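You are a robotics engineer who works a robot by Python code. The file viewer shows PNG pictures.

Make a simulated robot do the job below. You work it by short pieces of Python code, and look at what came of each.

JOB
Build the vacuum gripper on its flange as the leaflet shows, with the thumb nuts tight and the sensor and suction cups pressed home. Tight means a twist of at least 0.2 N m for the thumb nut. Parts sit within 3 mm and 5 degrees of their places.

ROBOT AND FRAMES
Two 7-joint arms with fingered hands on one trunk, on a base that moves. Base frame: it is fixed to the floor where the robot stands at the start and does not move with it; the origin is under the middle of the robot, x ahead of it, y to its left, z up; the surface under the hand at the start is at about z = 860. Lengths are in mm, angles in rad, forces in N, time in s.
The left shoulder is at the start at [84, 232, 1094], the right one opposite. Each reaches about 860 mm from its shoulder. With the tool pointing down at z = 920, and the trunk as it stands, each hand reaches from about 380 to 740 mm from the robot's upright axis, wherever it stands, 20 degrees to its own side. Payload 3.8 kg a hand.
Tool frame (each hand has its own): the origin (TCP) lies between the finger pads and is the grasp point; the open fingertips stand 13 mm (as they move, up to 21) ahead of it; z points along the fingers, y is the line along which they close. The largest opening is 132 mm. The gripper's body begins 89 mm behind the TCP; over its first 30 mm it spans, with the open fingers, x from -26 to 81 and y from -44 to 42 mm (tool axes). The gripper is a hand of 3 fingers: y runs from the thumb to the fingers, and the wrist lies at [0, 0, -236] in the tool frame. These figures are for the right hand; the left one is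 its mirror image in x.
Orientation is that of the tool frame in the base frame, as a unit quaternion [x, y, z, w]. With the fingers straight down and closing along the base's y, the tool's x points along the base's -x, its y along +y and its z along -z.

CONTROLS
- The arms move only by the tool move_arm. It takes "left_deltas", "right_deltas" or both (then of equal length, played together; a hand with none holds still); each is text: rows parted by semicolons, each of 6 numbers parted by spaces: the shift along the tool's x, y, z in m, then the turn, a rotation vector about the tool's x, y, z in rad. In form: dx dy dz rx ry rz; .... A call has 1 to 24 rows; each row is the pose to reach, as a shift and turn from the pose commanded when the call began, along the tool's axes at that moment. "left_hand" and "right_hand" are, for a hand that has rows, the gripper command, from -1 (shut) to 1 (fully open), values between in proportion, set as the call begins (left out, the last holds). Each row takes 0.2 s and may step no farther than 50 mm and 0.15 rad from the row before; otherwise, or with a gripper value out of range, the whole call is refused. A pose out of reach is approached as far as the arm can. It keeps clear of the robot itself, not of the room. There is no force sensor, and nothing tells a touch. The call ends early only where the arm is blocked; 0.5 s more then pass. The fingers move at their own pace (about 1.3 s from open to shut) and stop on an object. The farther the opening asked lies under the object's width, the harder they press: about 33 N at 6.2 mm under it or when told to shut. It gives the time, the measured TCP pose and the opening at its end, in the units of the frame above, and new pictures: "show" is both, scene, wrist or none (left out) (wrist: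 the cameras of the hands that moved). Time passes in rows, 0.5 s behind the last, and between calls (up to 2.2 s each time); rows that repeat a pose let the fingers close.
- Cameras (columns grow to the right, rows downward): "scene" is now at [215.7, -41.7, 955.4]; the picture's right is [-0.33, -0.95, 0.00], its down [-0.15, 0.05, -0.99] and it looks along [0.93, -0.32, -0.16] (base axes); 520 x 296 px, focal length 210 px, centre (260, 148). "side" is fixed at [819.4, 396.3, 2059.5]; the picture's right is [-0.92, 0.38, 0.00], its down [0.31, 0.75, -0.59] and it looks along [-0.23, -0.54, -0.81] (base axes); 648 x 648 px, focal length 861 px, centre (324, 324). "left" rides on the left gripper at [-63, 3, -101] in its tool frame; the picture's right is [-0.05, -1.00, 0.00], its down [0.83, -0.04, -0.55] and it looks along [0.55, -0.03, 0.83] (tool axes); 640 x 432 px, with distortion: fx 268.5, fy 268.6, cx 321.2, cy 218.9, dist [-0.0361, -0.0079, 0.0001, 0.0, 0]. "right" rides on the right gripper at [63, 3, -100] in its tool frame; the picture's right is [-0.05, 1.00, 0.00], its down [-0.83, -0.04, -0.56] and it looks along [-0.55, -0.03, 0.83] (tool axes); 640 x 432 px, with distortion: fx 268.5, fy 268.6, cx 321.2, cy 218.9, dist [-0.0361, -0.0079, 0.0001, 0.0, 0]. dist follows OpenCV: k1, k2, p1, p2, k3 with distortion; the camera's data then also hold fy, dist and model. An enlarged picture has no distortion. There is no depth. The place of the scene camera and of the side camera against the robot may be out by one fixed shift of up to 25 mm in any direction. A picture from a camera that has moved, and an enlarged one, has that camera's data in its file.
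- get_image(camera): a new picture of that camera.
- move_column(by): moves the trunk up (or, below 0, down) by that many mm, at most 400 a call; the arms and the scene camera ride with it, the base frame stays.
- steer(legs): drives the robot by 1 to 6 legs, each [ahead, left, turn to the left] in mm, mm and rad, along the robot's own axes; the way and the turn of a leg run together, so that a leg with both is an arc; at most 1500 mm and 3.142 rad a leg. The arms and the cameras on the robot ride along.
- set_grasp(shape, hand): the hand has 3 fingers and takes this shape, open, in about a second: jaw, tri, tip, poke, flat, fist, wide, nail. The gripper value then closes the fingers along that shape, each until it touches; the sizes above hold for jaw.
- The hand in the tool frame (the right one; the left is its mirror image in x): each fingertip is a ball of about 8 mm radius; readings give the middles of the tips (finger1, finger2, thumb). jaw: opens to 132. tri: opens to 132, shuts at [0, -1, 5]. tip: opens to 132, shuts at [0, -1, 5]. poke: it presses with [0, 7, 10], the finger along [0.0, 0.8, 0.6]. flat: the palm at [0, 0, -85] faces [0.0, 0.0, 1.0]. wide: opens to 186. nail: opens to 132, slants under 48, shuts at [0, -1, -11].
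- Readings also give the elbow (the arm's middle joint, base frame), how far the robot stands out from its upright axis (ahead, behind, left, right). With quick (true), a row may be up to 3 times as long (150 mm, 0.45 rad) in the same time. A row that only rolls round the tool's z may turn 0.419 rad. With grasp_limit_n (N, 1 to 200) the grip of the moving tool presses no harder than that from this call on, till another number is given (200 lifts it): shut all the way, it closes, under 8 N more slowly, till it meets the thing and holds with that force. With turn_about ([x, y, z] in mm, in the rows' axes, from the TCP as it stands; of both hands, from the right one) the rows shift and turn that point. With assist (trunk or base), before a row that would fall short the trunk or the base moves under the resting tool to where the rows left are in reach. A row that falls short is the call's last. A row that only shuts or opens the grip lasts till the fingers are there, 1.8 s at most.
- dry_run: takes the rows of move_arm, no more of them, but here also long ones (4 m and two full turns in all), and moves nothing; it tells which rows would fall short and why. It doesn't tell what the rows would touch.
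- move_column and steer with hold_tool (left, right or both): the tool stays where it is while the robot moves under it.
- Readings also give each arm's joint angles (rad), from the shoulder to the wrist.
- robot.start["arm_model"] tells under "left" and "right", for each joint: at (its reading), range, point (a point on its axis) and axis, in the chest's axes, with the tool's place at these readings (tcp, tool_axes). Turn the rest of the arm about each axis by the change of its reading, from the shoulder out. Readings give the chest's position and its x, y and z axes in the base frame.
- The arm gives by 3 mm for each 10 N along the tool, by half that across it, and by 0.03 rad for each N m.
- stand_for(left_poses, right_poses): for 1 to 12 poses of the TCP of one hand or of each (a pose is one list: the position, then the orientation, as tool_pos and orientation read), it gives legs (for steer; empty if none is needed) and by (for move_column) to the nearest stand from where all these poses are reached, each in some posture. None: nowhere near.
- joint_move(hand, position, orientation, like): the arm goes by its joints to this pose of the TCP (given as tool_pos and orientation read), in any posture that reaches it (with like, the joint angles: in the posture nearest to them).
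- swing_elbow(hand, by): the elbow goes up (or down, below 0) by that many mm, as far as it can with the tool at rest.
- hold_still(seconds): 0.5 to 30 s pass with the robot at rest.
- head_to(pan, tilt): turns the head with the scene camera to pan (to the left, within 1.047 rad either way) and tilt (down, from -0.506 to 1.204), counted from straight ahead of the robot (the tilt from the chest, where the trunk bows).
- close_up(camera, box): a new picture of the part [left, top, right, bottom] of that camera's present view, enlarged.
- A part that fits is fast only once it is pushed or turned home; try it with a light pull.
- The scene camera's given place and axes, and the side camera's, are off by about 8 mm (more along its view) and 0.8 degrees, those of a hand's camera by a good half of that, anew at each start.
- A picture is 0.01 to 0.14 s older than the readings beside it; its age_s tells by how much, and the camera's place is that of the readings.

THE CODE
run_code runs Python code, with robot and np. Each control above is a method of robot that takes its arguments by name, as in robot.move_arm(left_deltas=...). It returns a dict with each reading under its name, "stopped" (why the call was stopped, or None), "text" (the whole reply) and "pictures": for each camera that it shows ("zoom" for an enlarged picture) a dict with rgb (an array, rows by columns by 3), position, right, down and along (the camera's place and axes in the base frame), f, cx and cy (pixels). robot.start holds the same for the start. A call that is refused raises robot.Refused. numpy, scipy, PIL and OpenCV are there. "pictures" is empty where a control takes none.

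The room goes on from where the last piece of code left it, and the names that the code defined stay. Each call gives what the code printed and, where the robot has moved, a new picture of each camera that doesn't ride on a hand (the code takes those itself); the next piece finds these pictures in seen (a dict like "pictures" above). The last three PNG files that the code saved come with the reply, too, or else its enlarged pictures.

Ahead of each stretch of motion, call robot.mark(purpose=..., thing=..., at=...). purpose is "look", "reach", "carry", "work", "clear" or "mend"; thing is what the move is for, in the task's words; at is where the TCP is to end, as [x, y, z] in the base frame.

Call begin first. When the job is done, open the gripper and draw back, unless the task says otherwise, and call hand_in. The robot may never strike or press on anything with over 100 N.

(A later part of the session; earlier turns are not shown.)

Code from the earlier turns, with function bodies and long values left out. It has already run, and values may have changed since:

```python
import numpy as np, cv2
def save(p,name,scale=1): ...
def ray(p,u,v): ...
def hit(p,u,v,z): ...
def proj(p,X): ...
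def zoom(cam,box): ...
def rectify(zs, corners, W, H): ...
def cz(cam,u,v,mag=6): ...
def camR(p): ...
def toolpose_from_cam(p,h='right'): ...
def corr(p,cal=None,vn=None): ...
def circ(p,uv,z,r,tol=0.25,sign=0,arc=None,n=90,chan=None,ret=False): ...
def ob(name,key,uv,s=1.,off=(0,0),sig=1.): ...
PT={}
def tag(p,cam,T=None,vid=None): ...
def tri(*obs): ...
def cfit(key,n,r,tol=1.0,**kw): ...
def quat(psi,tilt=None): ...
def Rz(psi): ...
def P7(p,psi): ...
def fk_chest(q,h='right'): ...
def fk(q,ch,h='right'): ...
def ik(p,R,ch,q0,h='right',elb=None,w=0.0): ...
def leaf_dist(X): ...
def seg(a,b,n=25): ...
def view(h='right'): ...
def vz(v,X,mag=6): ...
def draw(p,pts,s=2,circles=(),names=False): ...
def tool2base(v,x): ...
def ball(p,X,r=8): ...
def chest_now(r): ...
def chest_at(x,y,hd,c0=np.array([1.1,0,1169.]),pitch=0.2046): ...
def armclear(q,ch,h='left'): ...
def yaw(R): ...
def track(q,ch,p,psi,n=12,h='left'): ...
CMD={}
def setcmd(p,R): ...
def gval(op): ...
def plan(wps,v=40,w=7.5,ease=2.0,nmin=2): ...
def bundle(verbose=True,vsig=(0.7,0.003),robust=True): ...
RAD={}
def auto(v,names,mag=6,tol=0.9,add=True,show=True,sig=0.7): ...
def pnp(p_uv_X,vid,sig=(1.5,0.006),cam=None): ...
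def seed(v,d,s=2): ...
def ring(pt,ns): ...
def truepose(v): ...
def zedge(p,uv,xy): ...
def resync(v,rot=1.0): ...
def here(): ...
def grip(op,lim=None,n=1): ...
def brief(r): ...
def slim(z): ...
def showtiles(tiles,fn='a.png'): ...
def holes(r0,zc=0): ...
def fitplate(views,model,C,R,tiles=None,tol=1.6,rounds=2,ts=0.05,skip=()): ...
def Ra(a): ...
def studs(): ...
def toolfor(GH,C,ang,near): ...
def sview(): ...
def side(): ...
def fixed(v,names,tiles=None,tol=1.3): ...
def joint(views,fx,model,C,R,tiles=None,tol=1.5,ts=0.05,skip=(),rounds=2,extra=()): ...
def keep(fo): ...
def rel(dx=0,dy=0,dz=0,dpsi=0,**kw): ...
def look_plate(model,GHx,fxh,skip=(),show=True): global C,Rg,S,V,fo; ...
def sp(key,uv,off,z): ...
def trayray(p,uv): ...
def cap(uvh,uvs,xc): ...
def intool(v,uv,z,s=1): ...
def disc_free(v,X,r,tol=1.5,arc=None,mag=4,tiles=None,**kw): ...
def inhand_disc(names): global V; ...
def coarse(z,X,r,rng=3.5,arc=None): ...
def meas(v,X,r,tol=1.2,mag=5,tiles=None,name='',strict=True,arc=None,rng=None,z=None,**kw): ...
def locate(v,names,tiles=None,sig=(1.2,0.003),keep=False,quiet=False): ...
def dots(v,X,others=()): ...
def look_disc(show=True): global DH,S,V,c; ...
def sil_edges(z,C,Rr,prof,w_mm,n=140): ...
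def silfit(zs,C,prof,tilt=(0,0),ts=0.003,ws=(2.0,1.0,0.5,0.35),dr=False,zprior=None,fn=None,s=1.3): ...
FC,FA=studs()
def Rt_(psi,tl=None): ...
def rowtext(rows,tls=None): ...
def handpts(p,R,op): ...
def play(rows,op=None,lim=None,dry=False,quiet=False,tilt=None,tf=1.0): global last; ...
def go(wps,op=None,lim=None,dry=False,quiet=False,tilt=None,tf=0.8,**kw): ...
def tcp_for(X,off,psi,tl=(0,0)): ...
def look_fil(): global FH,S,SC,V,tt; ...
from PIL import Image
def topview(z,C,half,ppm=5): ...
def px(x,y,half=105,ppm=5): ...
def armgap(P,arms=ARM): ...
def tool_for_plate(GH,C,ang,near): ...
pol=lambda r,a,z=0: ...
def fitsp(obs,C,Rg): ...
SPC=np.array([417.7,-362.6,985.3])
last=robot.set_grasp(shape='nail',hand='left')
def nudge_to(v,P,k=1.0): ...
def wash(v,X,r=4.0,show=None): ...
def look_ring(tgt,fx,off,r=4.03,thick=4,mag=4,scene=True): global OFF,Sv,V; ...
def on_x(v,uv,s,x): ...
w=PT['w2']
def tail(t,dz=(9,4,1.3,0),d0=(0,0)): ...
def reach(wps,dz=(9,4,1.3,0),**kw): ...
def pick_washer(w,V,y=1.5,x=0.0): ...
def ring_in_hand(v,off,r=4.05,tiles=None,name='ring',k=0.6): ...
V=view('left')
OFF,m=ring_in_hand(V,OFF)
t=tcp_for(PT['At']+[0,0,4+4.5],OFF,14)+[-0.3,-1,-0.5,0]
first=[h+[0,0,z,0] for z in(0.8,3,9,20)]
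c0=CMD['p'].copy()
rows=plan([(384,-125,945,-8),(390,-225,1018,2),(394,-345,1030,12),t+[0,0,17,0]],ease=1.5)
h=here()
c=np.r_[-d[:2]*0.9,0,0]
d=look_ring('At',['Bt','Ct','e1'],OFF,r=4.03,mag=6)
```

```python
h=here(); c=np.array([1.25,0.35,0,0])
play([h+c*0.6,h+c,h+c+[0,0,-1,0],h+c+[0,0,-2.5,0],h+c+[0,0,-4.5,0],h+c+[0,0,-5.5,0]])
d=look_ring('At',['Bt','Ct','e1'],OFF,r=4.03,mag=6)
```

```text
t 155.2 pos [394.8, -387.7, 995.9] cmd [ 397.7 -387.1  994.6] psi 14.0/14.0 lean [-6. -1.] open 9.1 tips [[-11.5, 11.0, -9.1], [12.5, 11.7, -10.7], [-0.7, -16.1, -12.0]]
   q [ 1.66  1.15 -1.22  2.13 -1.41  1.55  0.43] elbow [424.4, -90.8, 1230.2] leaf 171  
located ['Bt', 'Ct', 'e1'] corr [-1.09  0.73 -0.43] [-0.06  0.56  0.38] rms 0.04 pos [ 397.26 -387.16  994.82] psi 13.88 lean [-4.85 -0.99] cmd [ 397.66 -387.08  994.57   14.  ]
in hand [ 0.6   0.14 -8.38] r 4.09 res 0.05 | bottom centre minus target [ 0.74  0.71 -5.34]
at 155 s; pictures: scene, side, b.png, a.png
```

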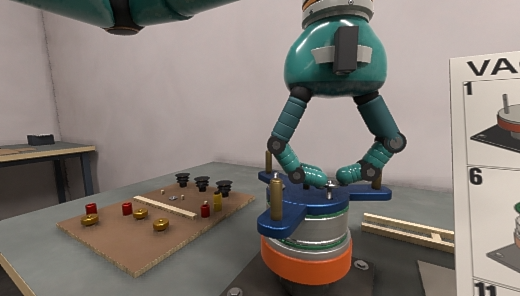

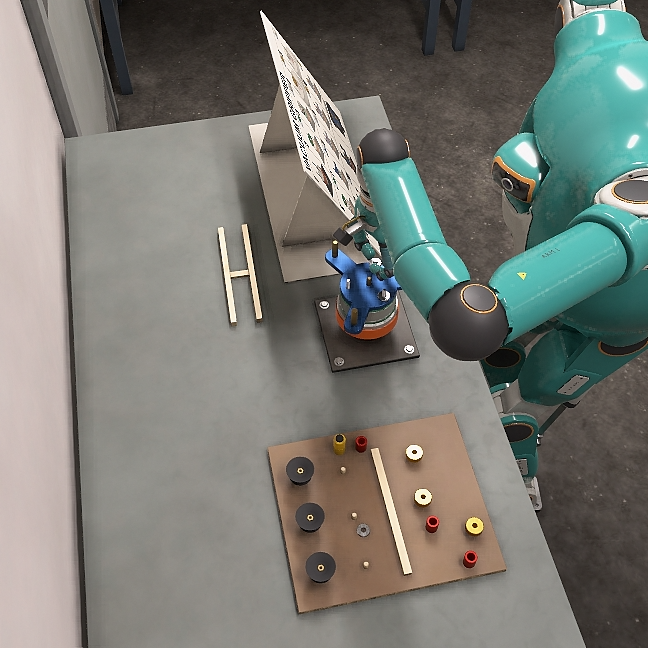

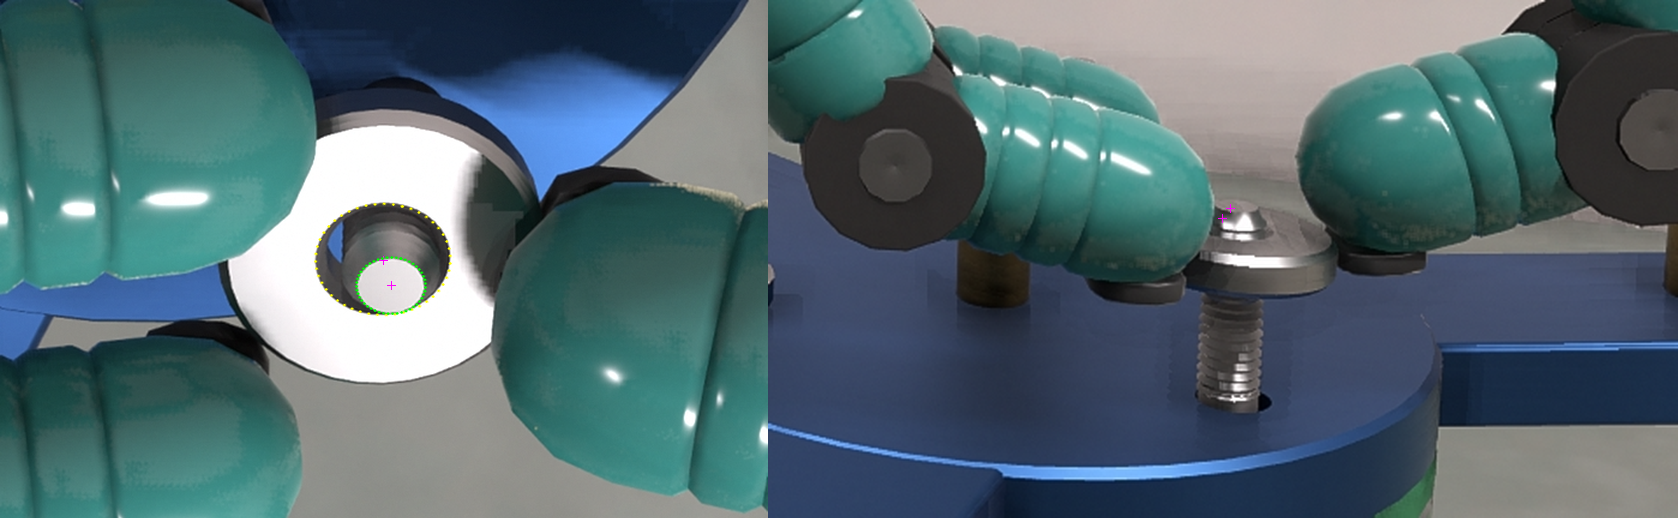

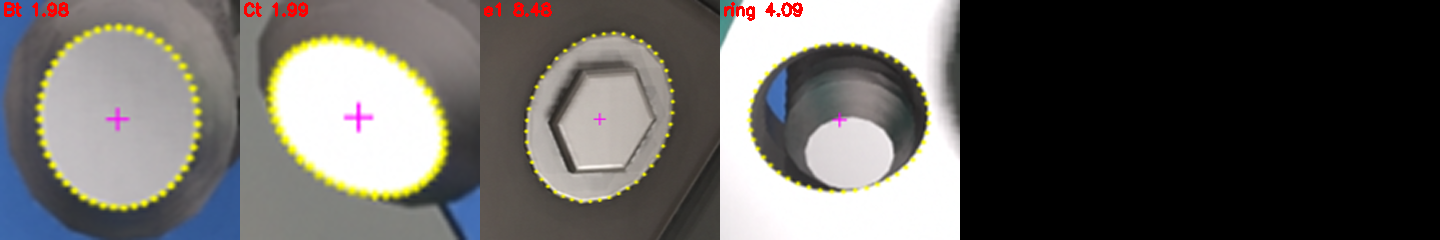

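```python
def hand_spheres(shape,op):
    """spheres (tool frame) that stand for the fingers"""
    out=[]
    if shape=='nail':
        s=(op-23)/2; ch=[[(x,20.5+s,-13),(x,42+s,-21),(x,58.5+s*0.6,-51),(x,30,-100)] for x in(-12,12)]+[[(0,-21-s,-13),(0,-41-s,-21),(0,-57-s*0.6,-51),(0,-30,-100)]]
    else:
        y=op/2+8.5; ch=[[(x,y+1.5,3),(x,y+16.5,-11),(x,y+30,-42),(x,30,-100)] for x in(-12,12)]+[[(0,-y-2,2.5),(0,-y-13,-14),(0,-y-27,-45),(0,-30,-100)]]
    for c in ch:
        c=np.array(c,float); rr=[9,10.5,11.5,12]
        for i in range(3):
            for t_ in np.linspace(0,1,7): out.append(np.r_[c[i]+(c[i+1]-c[i])*t_,rr[i] if t_==0 else rr[i+1] if t_==1 else 9.3 if i<2 else 11])
    return np.array(out)
CYL={'peg1':(560.5,-129.6,4,880),'peg2':(575.1,-55.1,4,880),'peg3':(589,18.4,4,880),'sen':(552.2,-163.9,8.5,910)}
for n in('cup1','cup2','cup3'): CYL[n]=(*PT[n][:2],21,905.5)
for n in('sl1','sl2','sl3'): CYL[n]=(*PT[n][:2],8.8,892.2)
for n in('n1','n2','n3'): CYL[n]=(*PT[n][:2],13.7,886.3)
for i,s_ in enumerate(np.linspace(0,1,50)): CYL['strip%d'%i]=(502+38*s_,-142+195*s_,5.7,877)
for n in('Pa','Pb','Pc'): CYL[n]=(*PT[n][:2],5,1017.6)
for n in('At','Bt','Ct'): CYL[n]=(*PT[n][:2],3,1004.6)
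CYL['P0']=(*PT['P0'][:2],4,1001)
def clear(row,shape,op,skip=(),top=1):
    H=hand_spheres(shape,op); P=np.array(row[:3])+H[:,:3]@Rz(row[3]).T; res=[]
    for n,(x,y,r,zt) in CYL.items():
        if n in skip: continue
        dr=np.hypot(P[:,0]-x,P[:,1]-y)-r; dz=P[:,2]-zt
        dd=np.where((dr>0)&(dz>0),np.hypot(dr,dz),np.maximum(dr,dz))-H[:,3]; res.append((round(float(dd.min()),1),n))
    res.sort(); return res[:top]
w=PT['w3']
for ps in range(-100,140,10):
    row=np.r_[w-Rz(ps)@np.array([0,1.5,0]),ps]; row[2]=866
    print(ps,clear(row,'nail',23,top=2),clear(row,'nail',4,top=1))
print('stud B')
for ps in range(-80,60,10): print(ps,clear(np.r_[PT['Bt'][:2],994.5,ps],'nail',24,skip=['Bt'],top=2))
Image.fromarray(np.zeros((8,8,3),np.uint8)).save('a.png')
```

```text
-100 [(-5.1, 'cup2'), (-0.6, 'strip30')] [(-1.5, 'peg2')]
-90 [(-0.9, 'cup2'), (-0.5, 'strip27')] [(0.6, 'peg2')]
-80 [(-0.4, 'strip26'), (-0.4, 'strip27')] [(3.0, 'peg2')]
-70 [(0.3, 'strip25'), (0.5, 'strip24')] [(5.3, 'strip26')]
-60 [(2.6, 'strip23'), (2.7, 'strip24')] [(8.0, 'strip25')]
-50 [(2.2, 'peg3'), (4.7, 'cup3')] [(6.9, 'peg3')]
-40 [(-1.1, 'peg3'), (7.2, 'peg2')] [(5.8, 'peg2')]
-30 [(-0.3, 'peg3'), (3.4, 'peg2')] [(2.8, 'peg2')]
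-20 [(-0.5, 'peg2'), (3.8, 'peg3')] [(-0.5, 'peg2')]
-10 [(-4.4, 'peg2'), (-0.5, 'peg3')] [(-3.9, 'peg2')]
0 [(-8.7, 'peg2'), (-1.0, 'peg3')] [(-6.3, 'peg2')]
10 [(-10.0, 'peg2'), (2.7, 'peg3')] [(-7.2, 'peg2')]
20 [(-8.7, 'peg2'), (3.2, 'strip37')] [(-6.3, 'peg2')]
30 [(-4.4, 'peg2'), (0.6, 'strip36')] [(-3.9, 'peg2')]
40 [(-0.5, 'peg2'), (-0.4, 'strip34')] [(-0.5, 'peg2')]
50 [(-2.5, 'cup2'), (-0.5, 'strip32')] [(1.9, 'cup2')]
60 [(-5.8, 'cup2'), (-0.5, 'strip30')] [(0.1, 'cup2')]
70 [(-4.5, 'cup2'), (-0.5, 'strip28')] [(1.0, 'cup2')]
80 [(-0.5, 'strip27'), (-0.5, 'strip33')] [(3.1, 'strip33')]
90 [(-0.5, 'strip30'), (-0.5, 'strip31')] [(2.2, 'strip32')]
100 [(-0.5, 'strip29'), (-0.5, 'strip30')] [(1.9, 'strip30')]
110 [(-0.5, 'strip27'), (-0.5, 'strip28')] [(0.6, 'peg2')]
120 [(-0.3, 'strip26'), (-0.1, 'strip25')] [(-1.5, 'peg2')]
130 [(-1.4, 'peg2'), (1.0, 'strip24')] [(-3.7, 'peg2')]
stud B
-80 [(3.1, 'P0'), (9.0, 'At')]
-70 [(6.6, 'P0'), (7.6, 'At')]
-60 [(9.4, 'At'), (10.4, 'P0')]
-50 [(14.0, 'At'), (14.2, 'P0')]
-40 [(9.7, 'Pc'), (17.8, 'P0')]
-30 [(7.3, 'Pc'), (20.0, 'Pb')]
-20 [(9.3, 'Pc'), (14.2, 'Pb')]
-10 [(8.9, 'Pc'), (10.9, 'Pb')]
0 [(7.3, 'Pc'), (11.4, 'Pb')]
10 [(10.1, 'Pc'), (10.5, 'P0')]
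20 [(6.6, 'P0'), (8.8, 'Ct')]
30 [(3.3, 'P0'), (5.8, 'Ct')]
40 [(0.7, 'P0'), (6.3, 'Ct')]
50 [(-0.8, 'P0'), (9.6, 'Ct')]
at 155 s; pictures: a.png
```

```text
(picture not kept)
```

```python
def path(first,wps,dz=(9,4,1.3,0),ease=1.5,**kw):
    """given first rows, then a flowing path, then a slow end"""
    t=np.array(wps[-1],float); c0=(CMD['p'].copy(),CMD['psi'])
    if len(first): CMD['p']=np.array(first[-1][:3]); CMD['psi']=first[-1][3]
    rows=plan(list(wps[:-1])+[t+[0,0,dz[0]+9,0]],ease=ease,**kw); CMD['p'],CMD['psi']=c0
    return np.vstack(list(first)+[rows,tail(t,dz)])
def worst(rows,shape,op,skip=()):
    r=np.vstack([np.linspace(a,b,4)[1:] for a,b in zip(rows[:-1],rows[1:])]); return min(clear(x,shape,op,skip)[0] for x in r)
robot.mark(purpose='clear',thing='washer',at=[398,-385,1025])
h=here(); play([h,h+[0,0,1,0]],op=23,quiet=True)
Sv=sview(); save(vz(Sv,PT['At']-[0,0,10],5),'c.png',1.5)
robot.mark(purpose='reach',thing='washer',at=[570,-31,866])
h=here(); PS=-56; want=w-Rz(PS)@np.array([0,1.5,0])
rows=path([h+[0,0,8,0],h+[0,1,22,0]],[(410,-350,1032,8),(490,-190,1010,-25),(555,-60,935,-50),(want[0],want[1]-0.5,875,PS)])
print(len(rows),worst(rows,'nail',23,['At'])); assert worst(rows,'nail',23,['At'])[0]>3
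play(rows)
V=view('left'); tl=[]; locate(V,['w3','n1','n2','sl1','cup1','cup2'],tl)
p,R=truepose(V); print('washer in tool',R.T@(w-p))
save(draw(V,[p+R@np.array([0,0,-4]),'w3'],2),'a.png'); showtiles(tl,'b.png')
```

```text
19 (10.7, 'cup3')
t 160.8 pos [569.0, -31.4, 877.6] cmd [569.5 -31.9 875. ] psi -56.3/-56.0 lean [-7.  4.] open 22.4 tips [[-11.7, 19.8, -10.1], [11.7, 18.9, -10.9], [0.1, -20.9, -11.4]]
   q [ 1.1   1.72 -1.28  1.57 -1.35  1.17 -2.05] elbow [314.1, 73.2, 1225.3] leaf 457  
located ['n1'] corr [ 0.67  0.04 -1.14] [ 0.55 -0.8   0.3 ] rms 0.04 pos [568.94 -32.56 875.43] psi -56.37 lean [-7.07  4.52] cmd [569.54 -31.89 875.   -56.  ]
washer in tool [0.64 2.65 1.41]
at 161 s; pictures: scene, side, c.png, a.png, b.png
```

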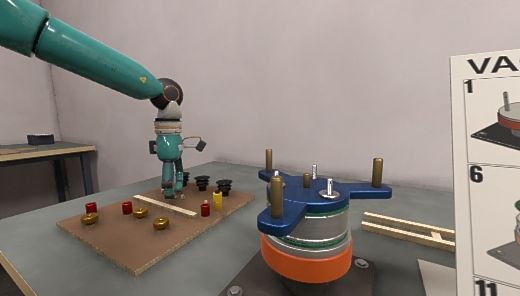

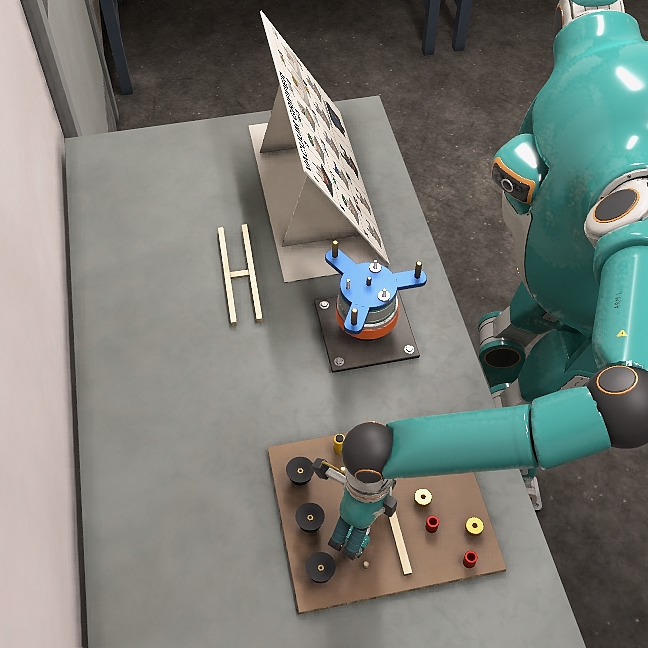

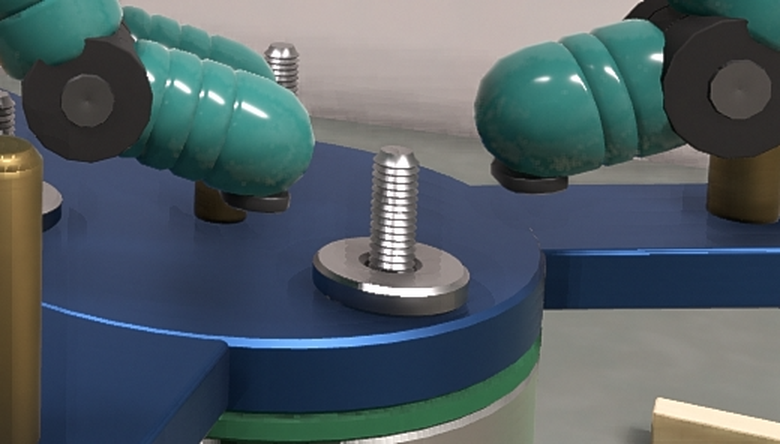

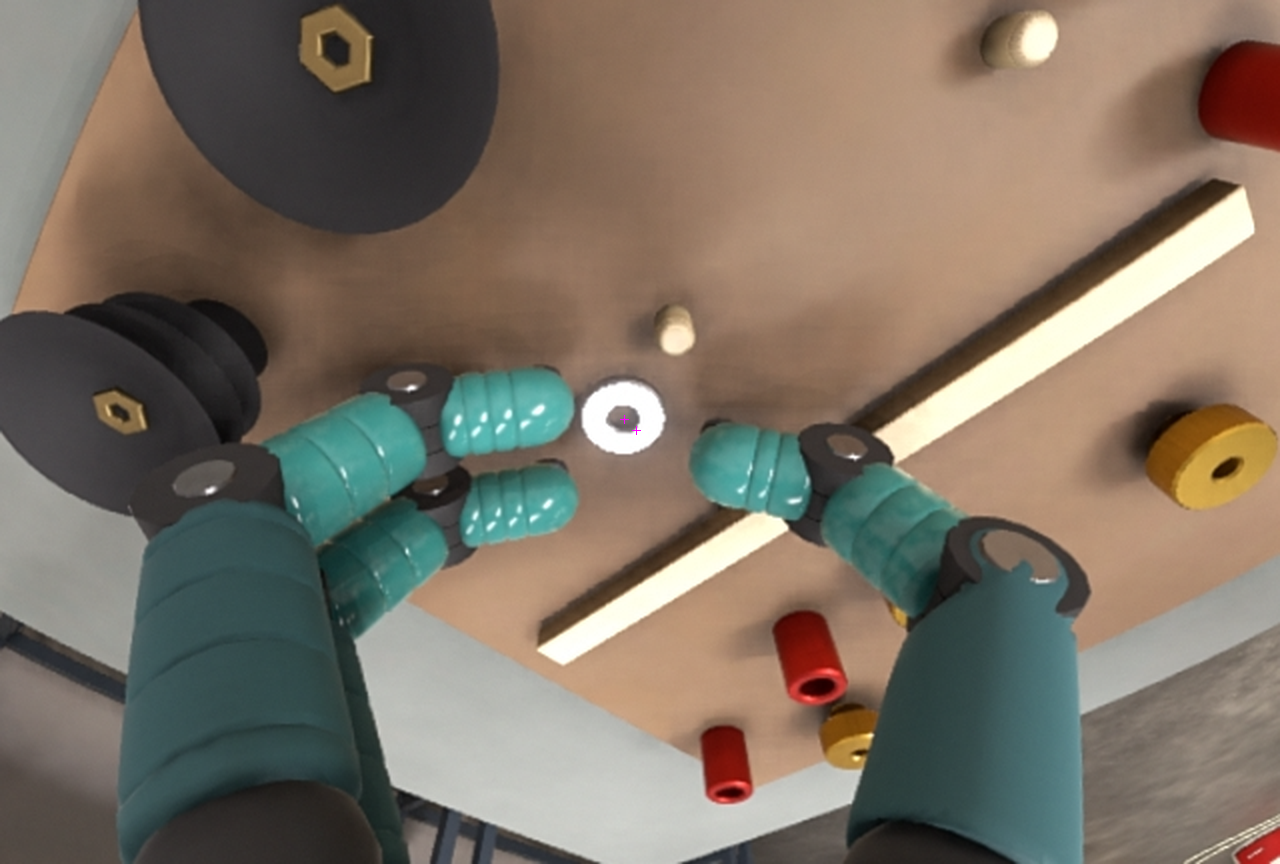

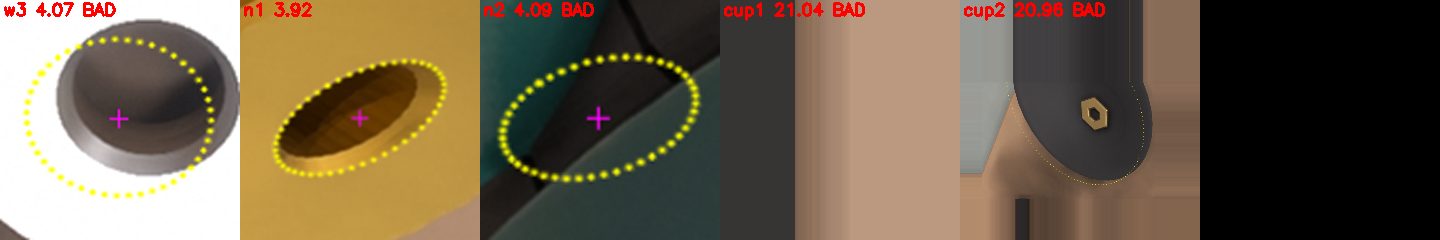

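```python
seed(V,{'w3':(623,418),'n1':(1228,467),'sl2':(819,688),'sl3':(732,794)})
tl=[]; locate(V,['w3','n1','sl2','sl3'],tl); p,R=truepose(V); print('washer in tool',R.T@(w-p)); showtiles(tl,'b.png')
```

```text
seed [-0.    0.08 -0.89] [-1.64 -2.98 -3.64] 0.49596443158250736
located ['w3', 'n1', 'sl2', 'sl3'] corr [ 0.28 -0.02 -1.47] [-0.7  -0.89  0.55] rms 0.10 pos [568.55 -32.62 875.11] psi -56.36 lean [-6.98  3.26] cmd [569.54 -31.89 875.   -56.  ]
washer in tool [0.48 3.01 1.08]
at 161 s; pictures: b.png
```

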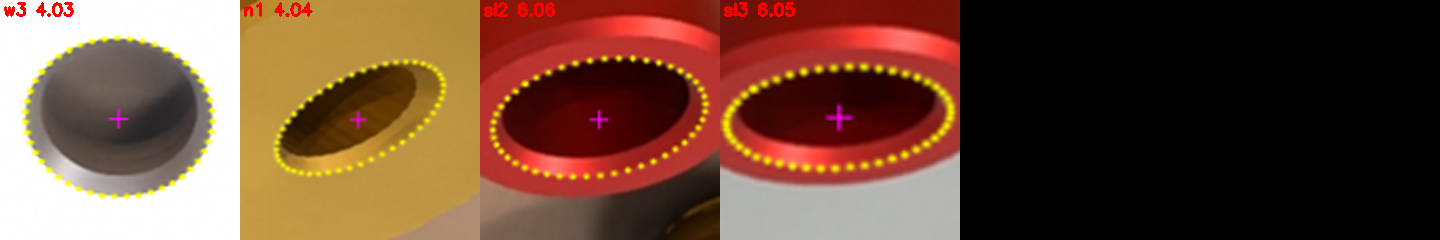

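```python
OFF=pick_washer(w,V,y=1.5,x=0.0)
```

```text
t 163.8 pos [570.2, -30.3, 867.2] cmd [570.5 -30.7 865.9] psi -56.3/-56.0 lean [-6.  1.] open 10.9 tips [[-11.7, 12.7, -9.7], [11.4, 11.9, -11.2], [0.2, -15.9, -12.4]]
   q [ 1.08  1.71 -1.28  1.55 -1.36  1.15 -2.06] elbow [314.9, 71.7, 1219.6] leaf 457  
in hand [ 0.28  0.97 -8.6 ] 4.087381260573431
at 164 s; pictures: scene, side, a.png
```

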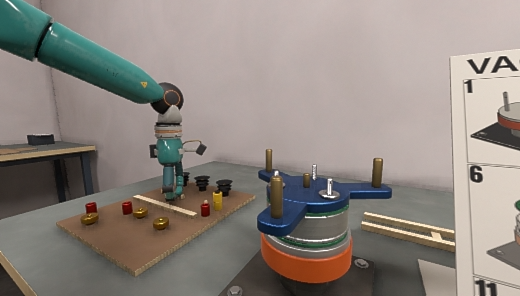

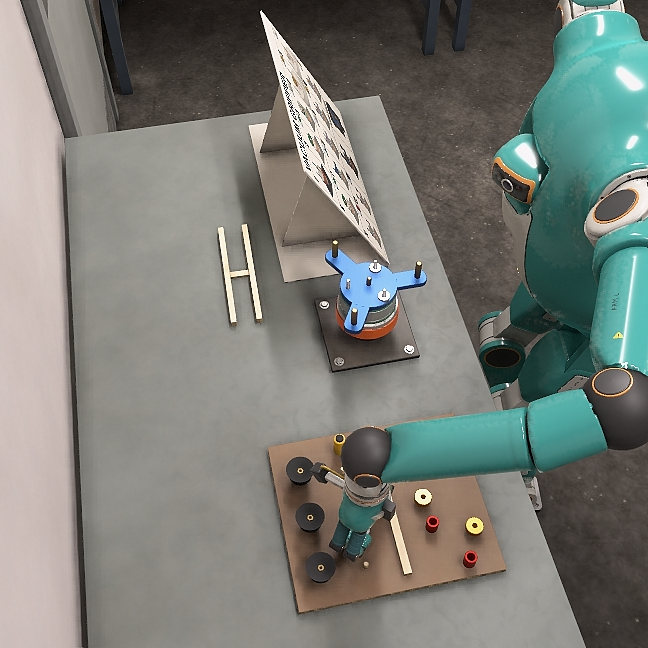

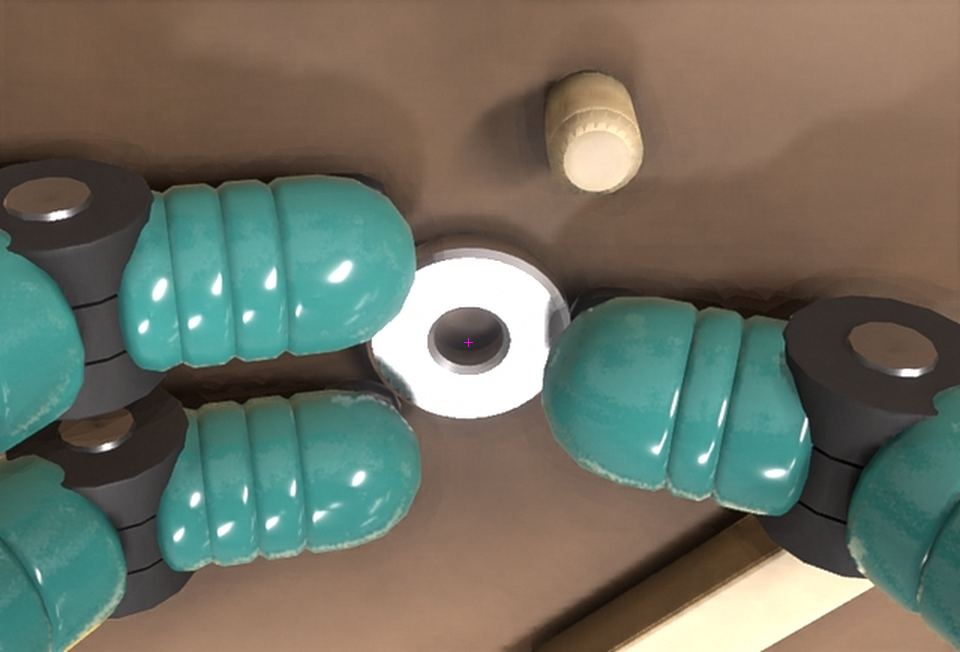

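```python
robot.mark(purpose='carry',thing='washer',at=[451,-368,995])
h=here(); t=tcp_for(PT['Bt']+[0,0,4+4],OFF,-50)+[0,0.3,-0.3,0]
rows=path([h+[0,0,z,0] for z in(0.8,3,9,22)],[(562,-48,940,-56),(520,-180,1012,-54),(462,-330,1031,-51),t])
print(len(rows),worst(rows[3:],'nail',10,['Bt']))
play(rows)
d=look_ring('Bt',['At','Ct','e1','e2','e4'],OFF,r=4.04,mag=6)
```

```text
20 (15.2, 'Pc')
t 168.1 pos [449.1, -371.1, 1004.9] cmd [ 451.  -369.  1003.6] psi -50.2/-50.0 lean [-1. -2.] open 10.2 tips [[-11.7, 12.7, -9.7], [11.4, 11.9, -11.2], [0.2, -15.9, -12.4]]
   q [ 1.61  1.2  -1.16  1.99 -1.41  1.6  -0.87] elbow [423.0, -71.0, 1225.4] leaf 177  
located ['At', 'e1'] corr [ 0.16 -0.76  4.87] [ 8.75 -7.32  8.03] rms 1.14 pos [ 448.21 -372.21 1009.77] psi -49.73 lean [3.88 5.8 ] cmd [ 450.99 -369.01 1003.65  -50.  ]
in hand [-0.05  0.76 -8.34] r 4.02 res 0.06 | bottom centre minus target [-2.76 -3.34  9.56]
at 168 s; pictures: scene, side, b.png, a.png
```

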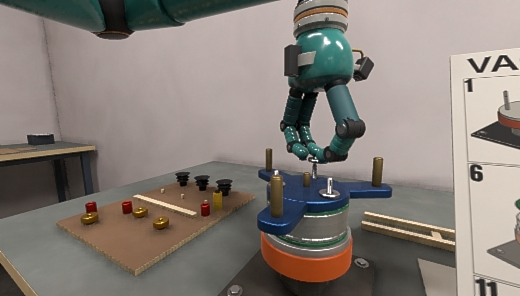

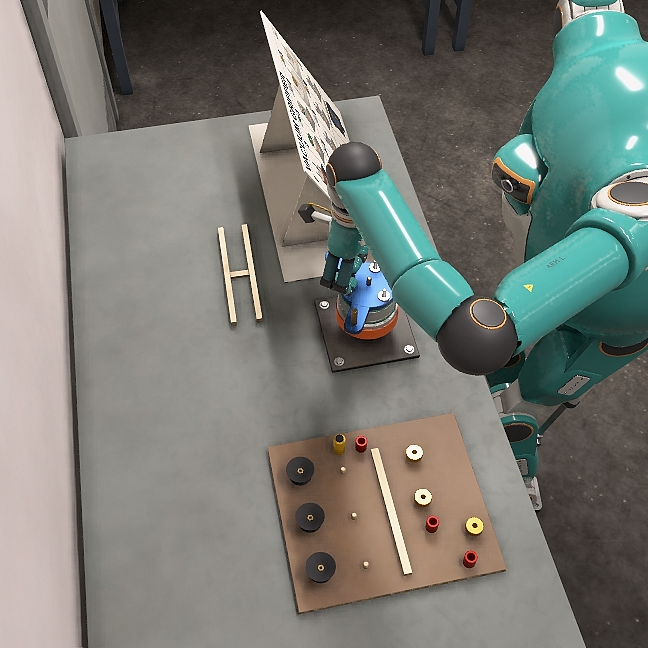

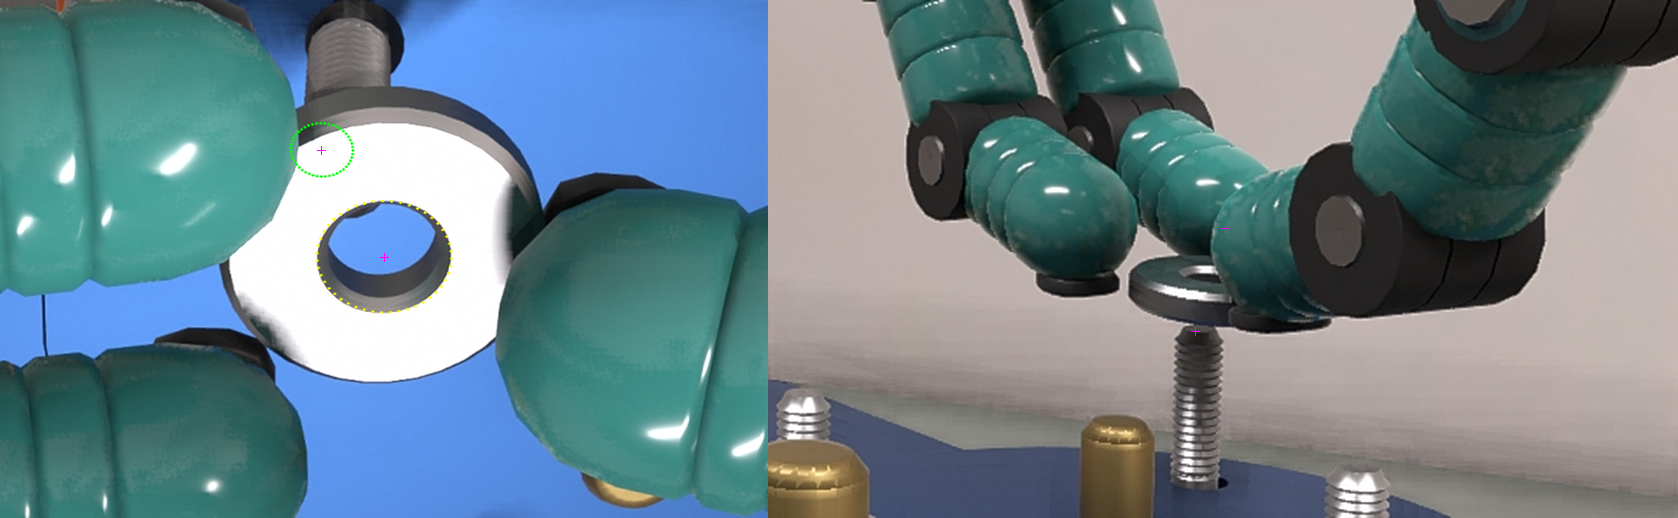

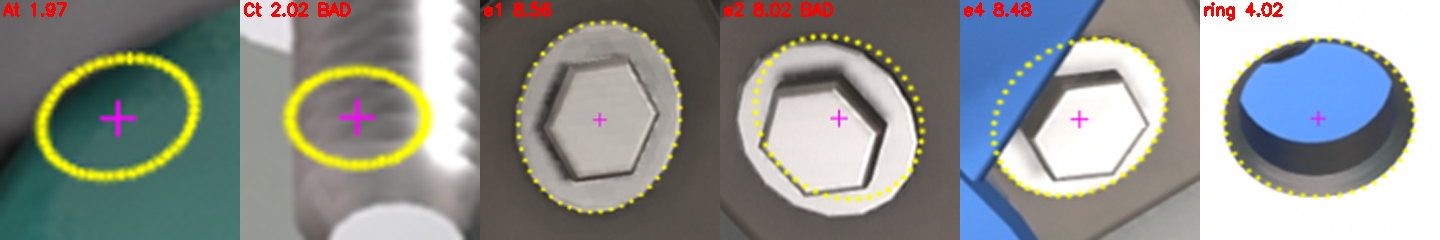

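```python
SPARM=np.radians(FA+np.array([60,180,300]))
def visible(v,X,r,held=None):
    o=corr(v)['position']; p,R=truepose(v); H=hand_spheres(last['left_shape'],last['left_opening']); Pp=p+H[:,:3]@R.T; rr=H[:,3]+1.0
    if held is not None: Pp=np.vstack([Pp,p+R@np.array(held[:3])]); rr=np.r_[rr,held[3]]
    bad=0
    for a in np.radians([0,60,120,180,240,300]):
        Y=X+np.array([r*np.cos(a),r*np.sin(a),0]); u=proj(corr(v),Y)
        if not(6<u[0]<634 and 6<u[1]<426) or (Y-o)@corr(v)['along']<0: return False
        d_=Y-o; L=np.linalg.norm(d_); d_=d_/L; s=np.clip((Pp-o)@d_,0,L); hid=(np.linalg.norm(Pp-(o+s[:,None]*d_),axis=1)<rr).any()
        for z_,r_c,arms in((985.3,47,1),(975.3,47,1),(940,52,0),(915,52,0)):
            if Y[2]<z_<o[2]:
                Q=(o+d_*(z_-o[2])/d_[2]-SPC)[:2]; hid|=np.hypot(*Q)<r_c
                if arms:
                    al=Q[0]*np.cos(SPARM)+Q[1]*np.sin(SPARM); la=-Q[0]*np.sin(SPARM)+Q[1]*np.cos(SPARM); hid|=((al>0)&(al<96)&(abs(la)<16)).any()
        bad+=hid
    return bad<=(1 if r>7 else 0)
MARKS=['At','Bt','Ct','e1','e2','e3','e4','n1','n2','n3','sl1','sl2','sl3']
def loc(v,tl=None,held=None,skip=(),far=330):
    o=corr(v)['position']; names=[n for n in MARKS if n not in skip and np.linalg.norm(PT[n]-o)<far and visible(v,PT[n],RAD[n],held)]
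    return locate(v,names,tl)
def look_ring(tgt,off,r=4.03,thick=4,rout=11,mag=6,skip=()):
    global V,Sv,OFF
    V=view('left'); tl=[]; loc(V,tl,np.r_[np.array(off)+[0,0,thick/2],rout],skip); OFF,m=ring_in_hand(V,off,r,tl); p,R=truepose(V); X=p+R@OFF; d=X-PT[tgt]-[0,0,thick]
    print('in hand',OFF,'r %.2f res %.2f'%(m['r'],m['res']),'| bottom centre minus target',d)
    Sv=sview()
    ims=[draw(vz(V,X,mag),[X,tgt],1.2,[(X,r),(PT[tgt],RAD[tgt],(0,255,0))]),draw(vz(Sv,X-[0,0,thick],min(6,mag+1)),[X,tgt],1.2*432/296)]
    save(np.hstack([i[:518] for i in ims]),'b.png'); showtiles(tl); return d
d=look_ring('Bt',OFF,r=4.04)
```

```text
located ['Ct', 'e1', 'e2'] corr [ 1.32  0.46 -0.8 ] [ 0.57 -1.16 -0.92] rms 0.17 pos [ 449.37 -370.99 1004.1 ] psi -50.24 lean [-2.28 -2.39] cmd [ 450.99 -369.01 1003.65  -50.  ]
in hand [-0.16  0.77 -8.54] r 4.05 res 0.06 | bottom centre minus target [-1.47 -2.12  4.09]
at 168 s; pictures: b.png, a.png
```

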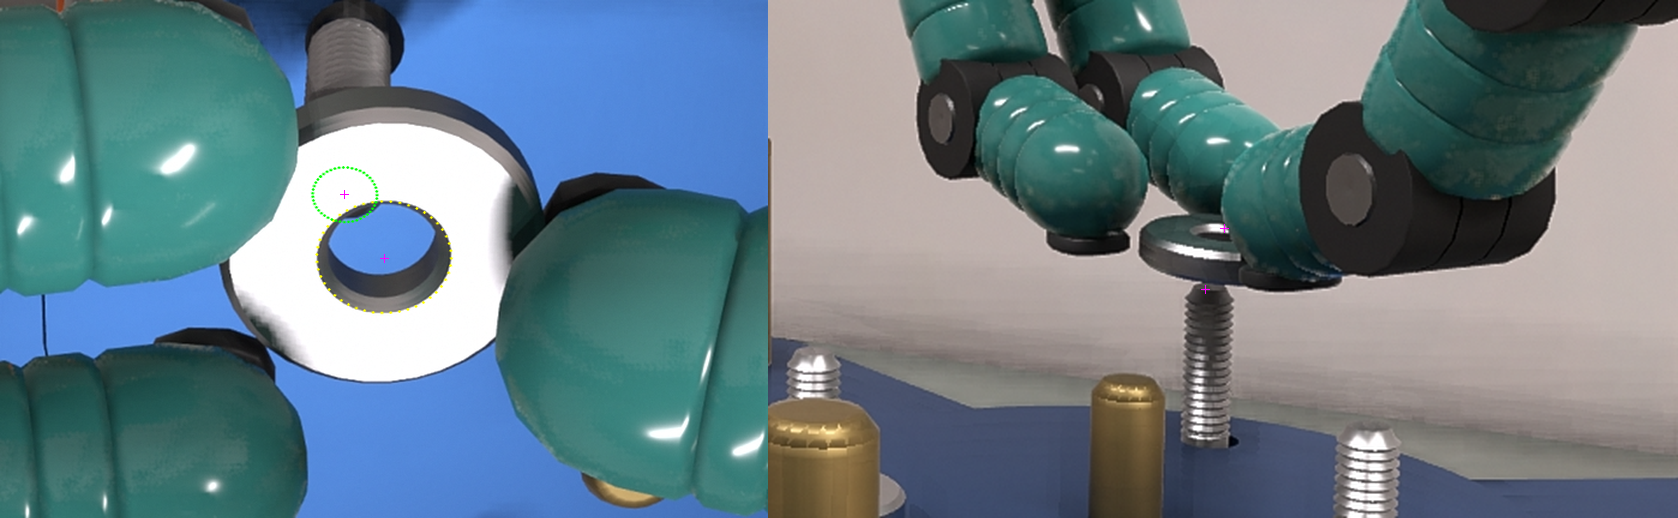

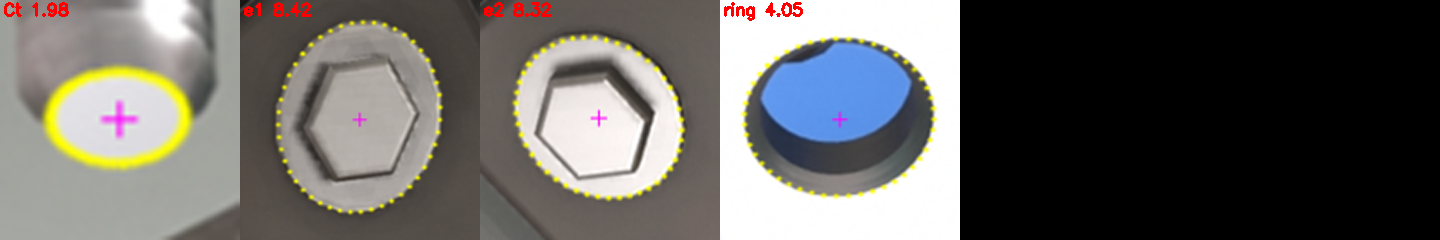

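```python
h=here(); c=np.r_[-d[:2]*0.55,0,0]
play([h+c*0.7+[0,0,-0.7,0],h+c+[0,0,-1.8,0],h+c+[0,0,-2.8,0]])
d=look_ring('Bt',OFF,r=4.04)
```

```text
t 169.0 pos [448.9, -369.1, 1001.3] cmd [ 451.8 -367.8 1000.8] psi -50.2/-50.0 lean [-2. -4.] open 10.1 tips [[-11.7, 12.7, -9.7], [11.4, 11.9, -11.2], [0.2, -15.9, -12.4]]
   q [ 1.6   1.2  -1.16  2.   -1.42  1.6  -0.88] elbow [419.7, -72.8, 1224.8] leaf 176  
located ['Ct', 'e1', 'e2'] corr [-0.78  0.03 -0.25] [ 0.4   0.13 -0.61] rms 0.13 pos [ 449.69 -369.59 1000.77] psi -50.28 lean [-1.8  -2.66] cmd [ 451.8  -367.84 1000.85  -50.  ]
in hand [ 0.32  0.73 -7.89] r 4.00 res 0.04 | bottom centre minus target [-1.49 -0.38  0.11]
at 169 s; pictures: scene, side, b.png, a.png
```

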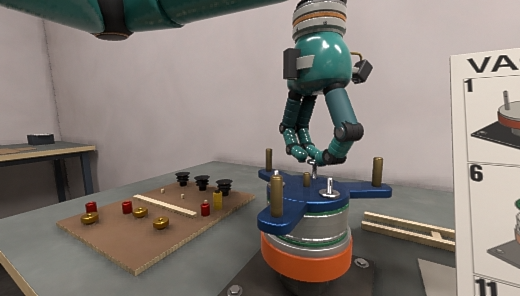

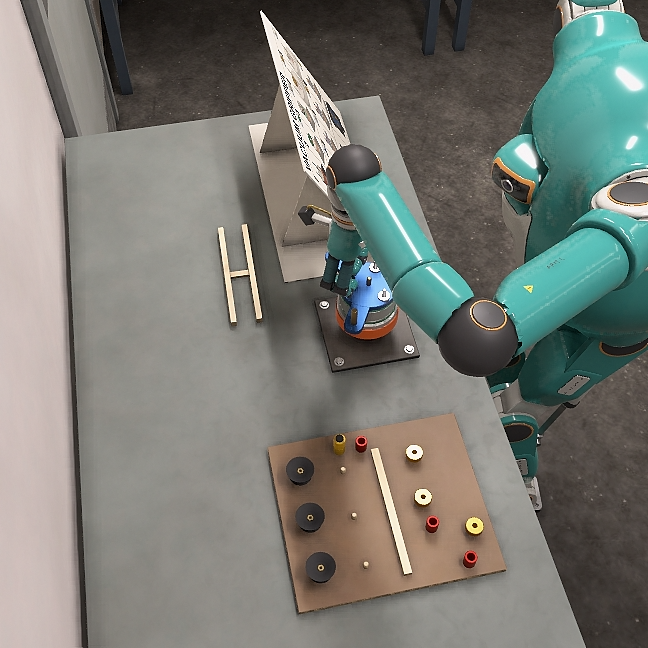

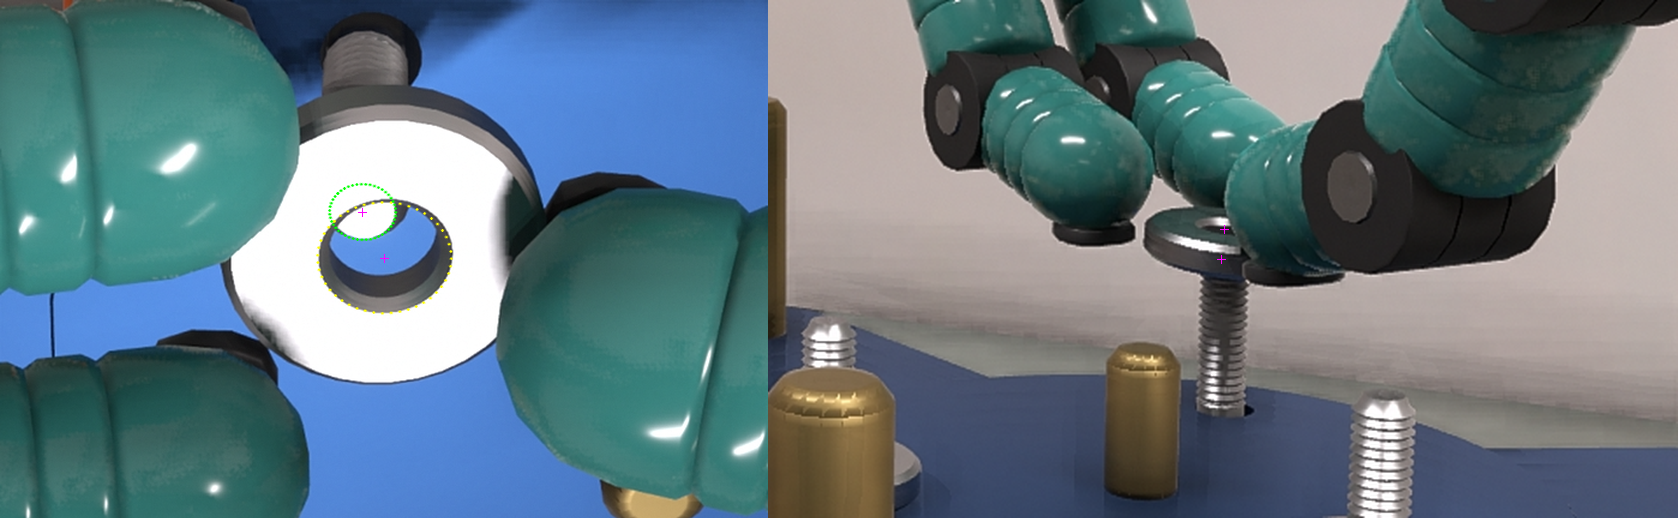

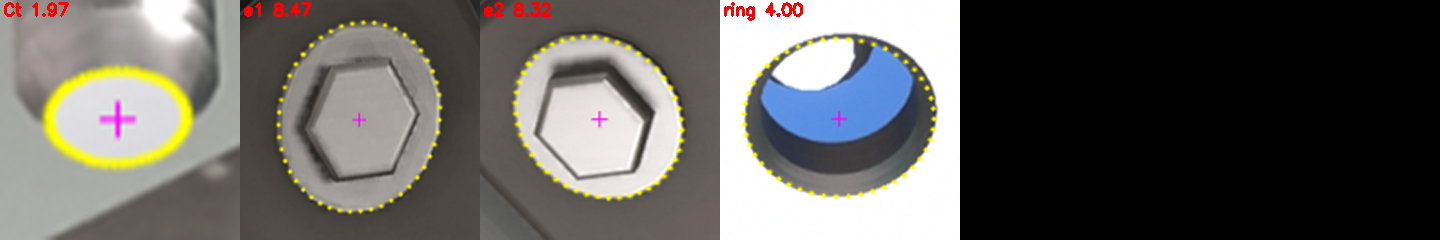

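```python
h=here(); c=np.array([1.1,0.55,0,0])
play([h+c*0.6,h+c,h+c+[0,0,-1,0],h+c+[0,0,-2.5,0],h+c+[0,0,-4.5,0],h+c+[0,0,-6.5,0]])
d=look_ring('Bt',[-0.1,0.77,-8.45],r=4.04)
```

```text
t 170.7 pos [450.5, -367.7, 995.8] cmd [ 452.9 -367.3  994.3] psi -50.2/-50.0 lean [-1. -2.] open 9.7 tips [[-11.7, 12.7, -9.7], [12.6, 11.2, -11.9], [0.2, -15.9, -12.4]]
   q [ 1.59  1.2  -1.17  2.   -1.43  1.59 -0.88] elbow [418.7, -71.0, 1222.6] leaf 173  
located ['Ct', 'e1', 'e2'] corr [-0.32  0.51 -0.76] [ 1.62 -0.87 -0.44] rms 0.22 pos [ 450.6  -368.48  994.79] psi -50.28 lean [-2.36 -2.26] cmd [ 452.9  -367.29  994.35  -50.  ]
in hand [-0.56  0.91 -8.18] r 4.02 res 0.04 | bottom centre minus target [ 0.12  0.16 -5.58]
at 171 s; pictures: scene, side, b.png, a.png
```

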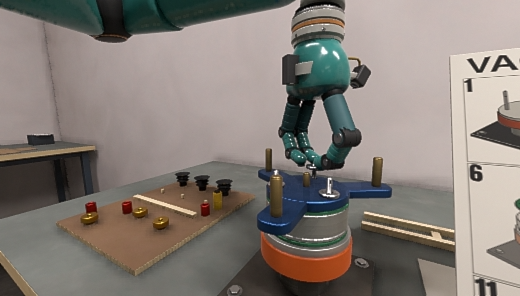

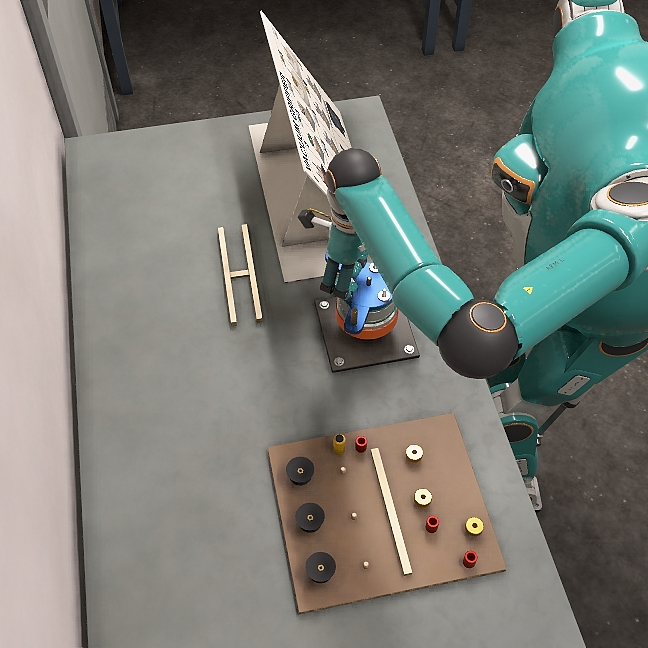

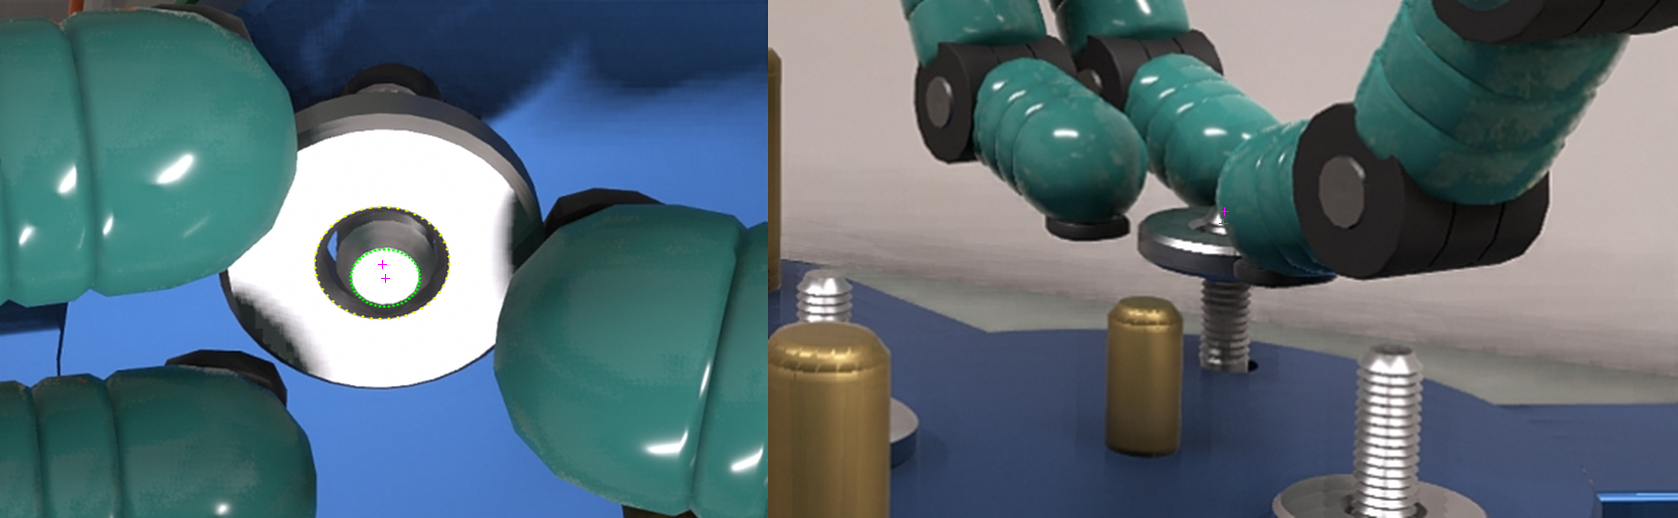

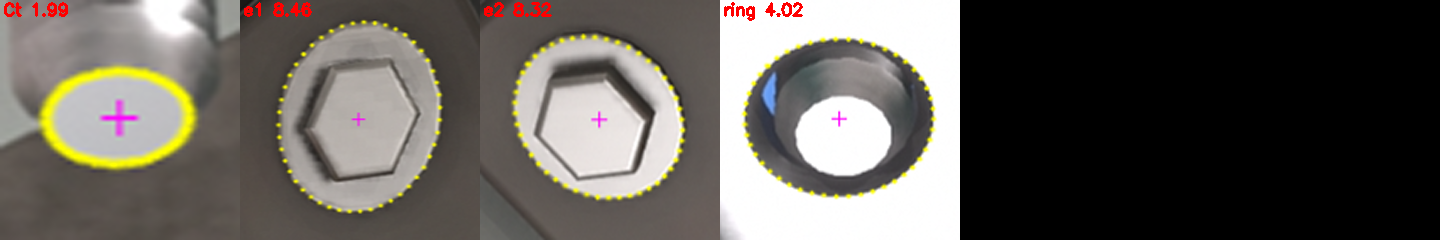

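```python
robot.mark(purpose='clear',thing='washer',at=[455,-355,1040])
h=here(); play([h,h+[0,0,1,0],h+[0,0,8,0],h+[0,1,24,0],h+[0,8,42,4],h+[0,18,48,9]],op=23)
last=robot.set_grasp(shape='jaw',hand='left'); CMD['open']=132
Sv=sview(); S=side()
save(vz(Sv,np.r_[FC[:2],990],3.5),'a.png',2.5)
z=vz(Sv,PT['n1']-[0,0,8],6); n=PT['n1']
save(draw(z,[],3,[(n,13.6),(n-[0,0,8],13.6),(n-[0,0,16],7,(0,255,0))])[200:700,450:1100],'b.png',2)
```

```text
t 173.1 pos [449.7, -346.6, 1043.6] cmd [ 452.9 -349.3 1042.3] psi -41.1/-41.0 lean [ 2. -1.] open 21.7 tips [[-11.5, 19.8, -11.1], [12.2, 19.7, -10.6], [-0.1, -21.0, -12.0]]
   q [ 1.66  1.28 -1.13  2.   -1.33  1.65 -0.76] elbow [403.8, -55.4, 1250.7] leaf 219  
at 174 s; pictures: scene, side, a.png, b.png
```

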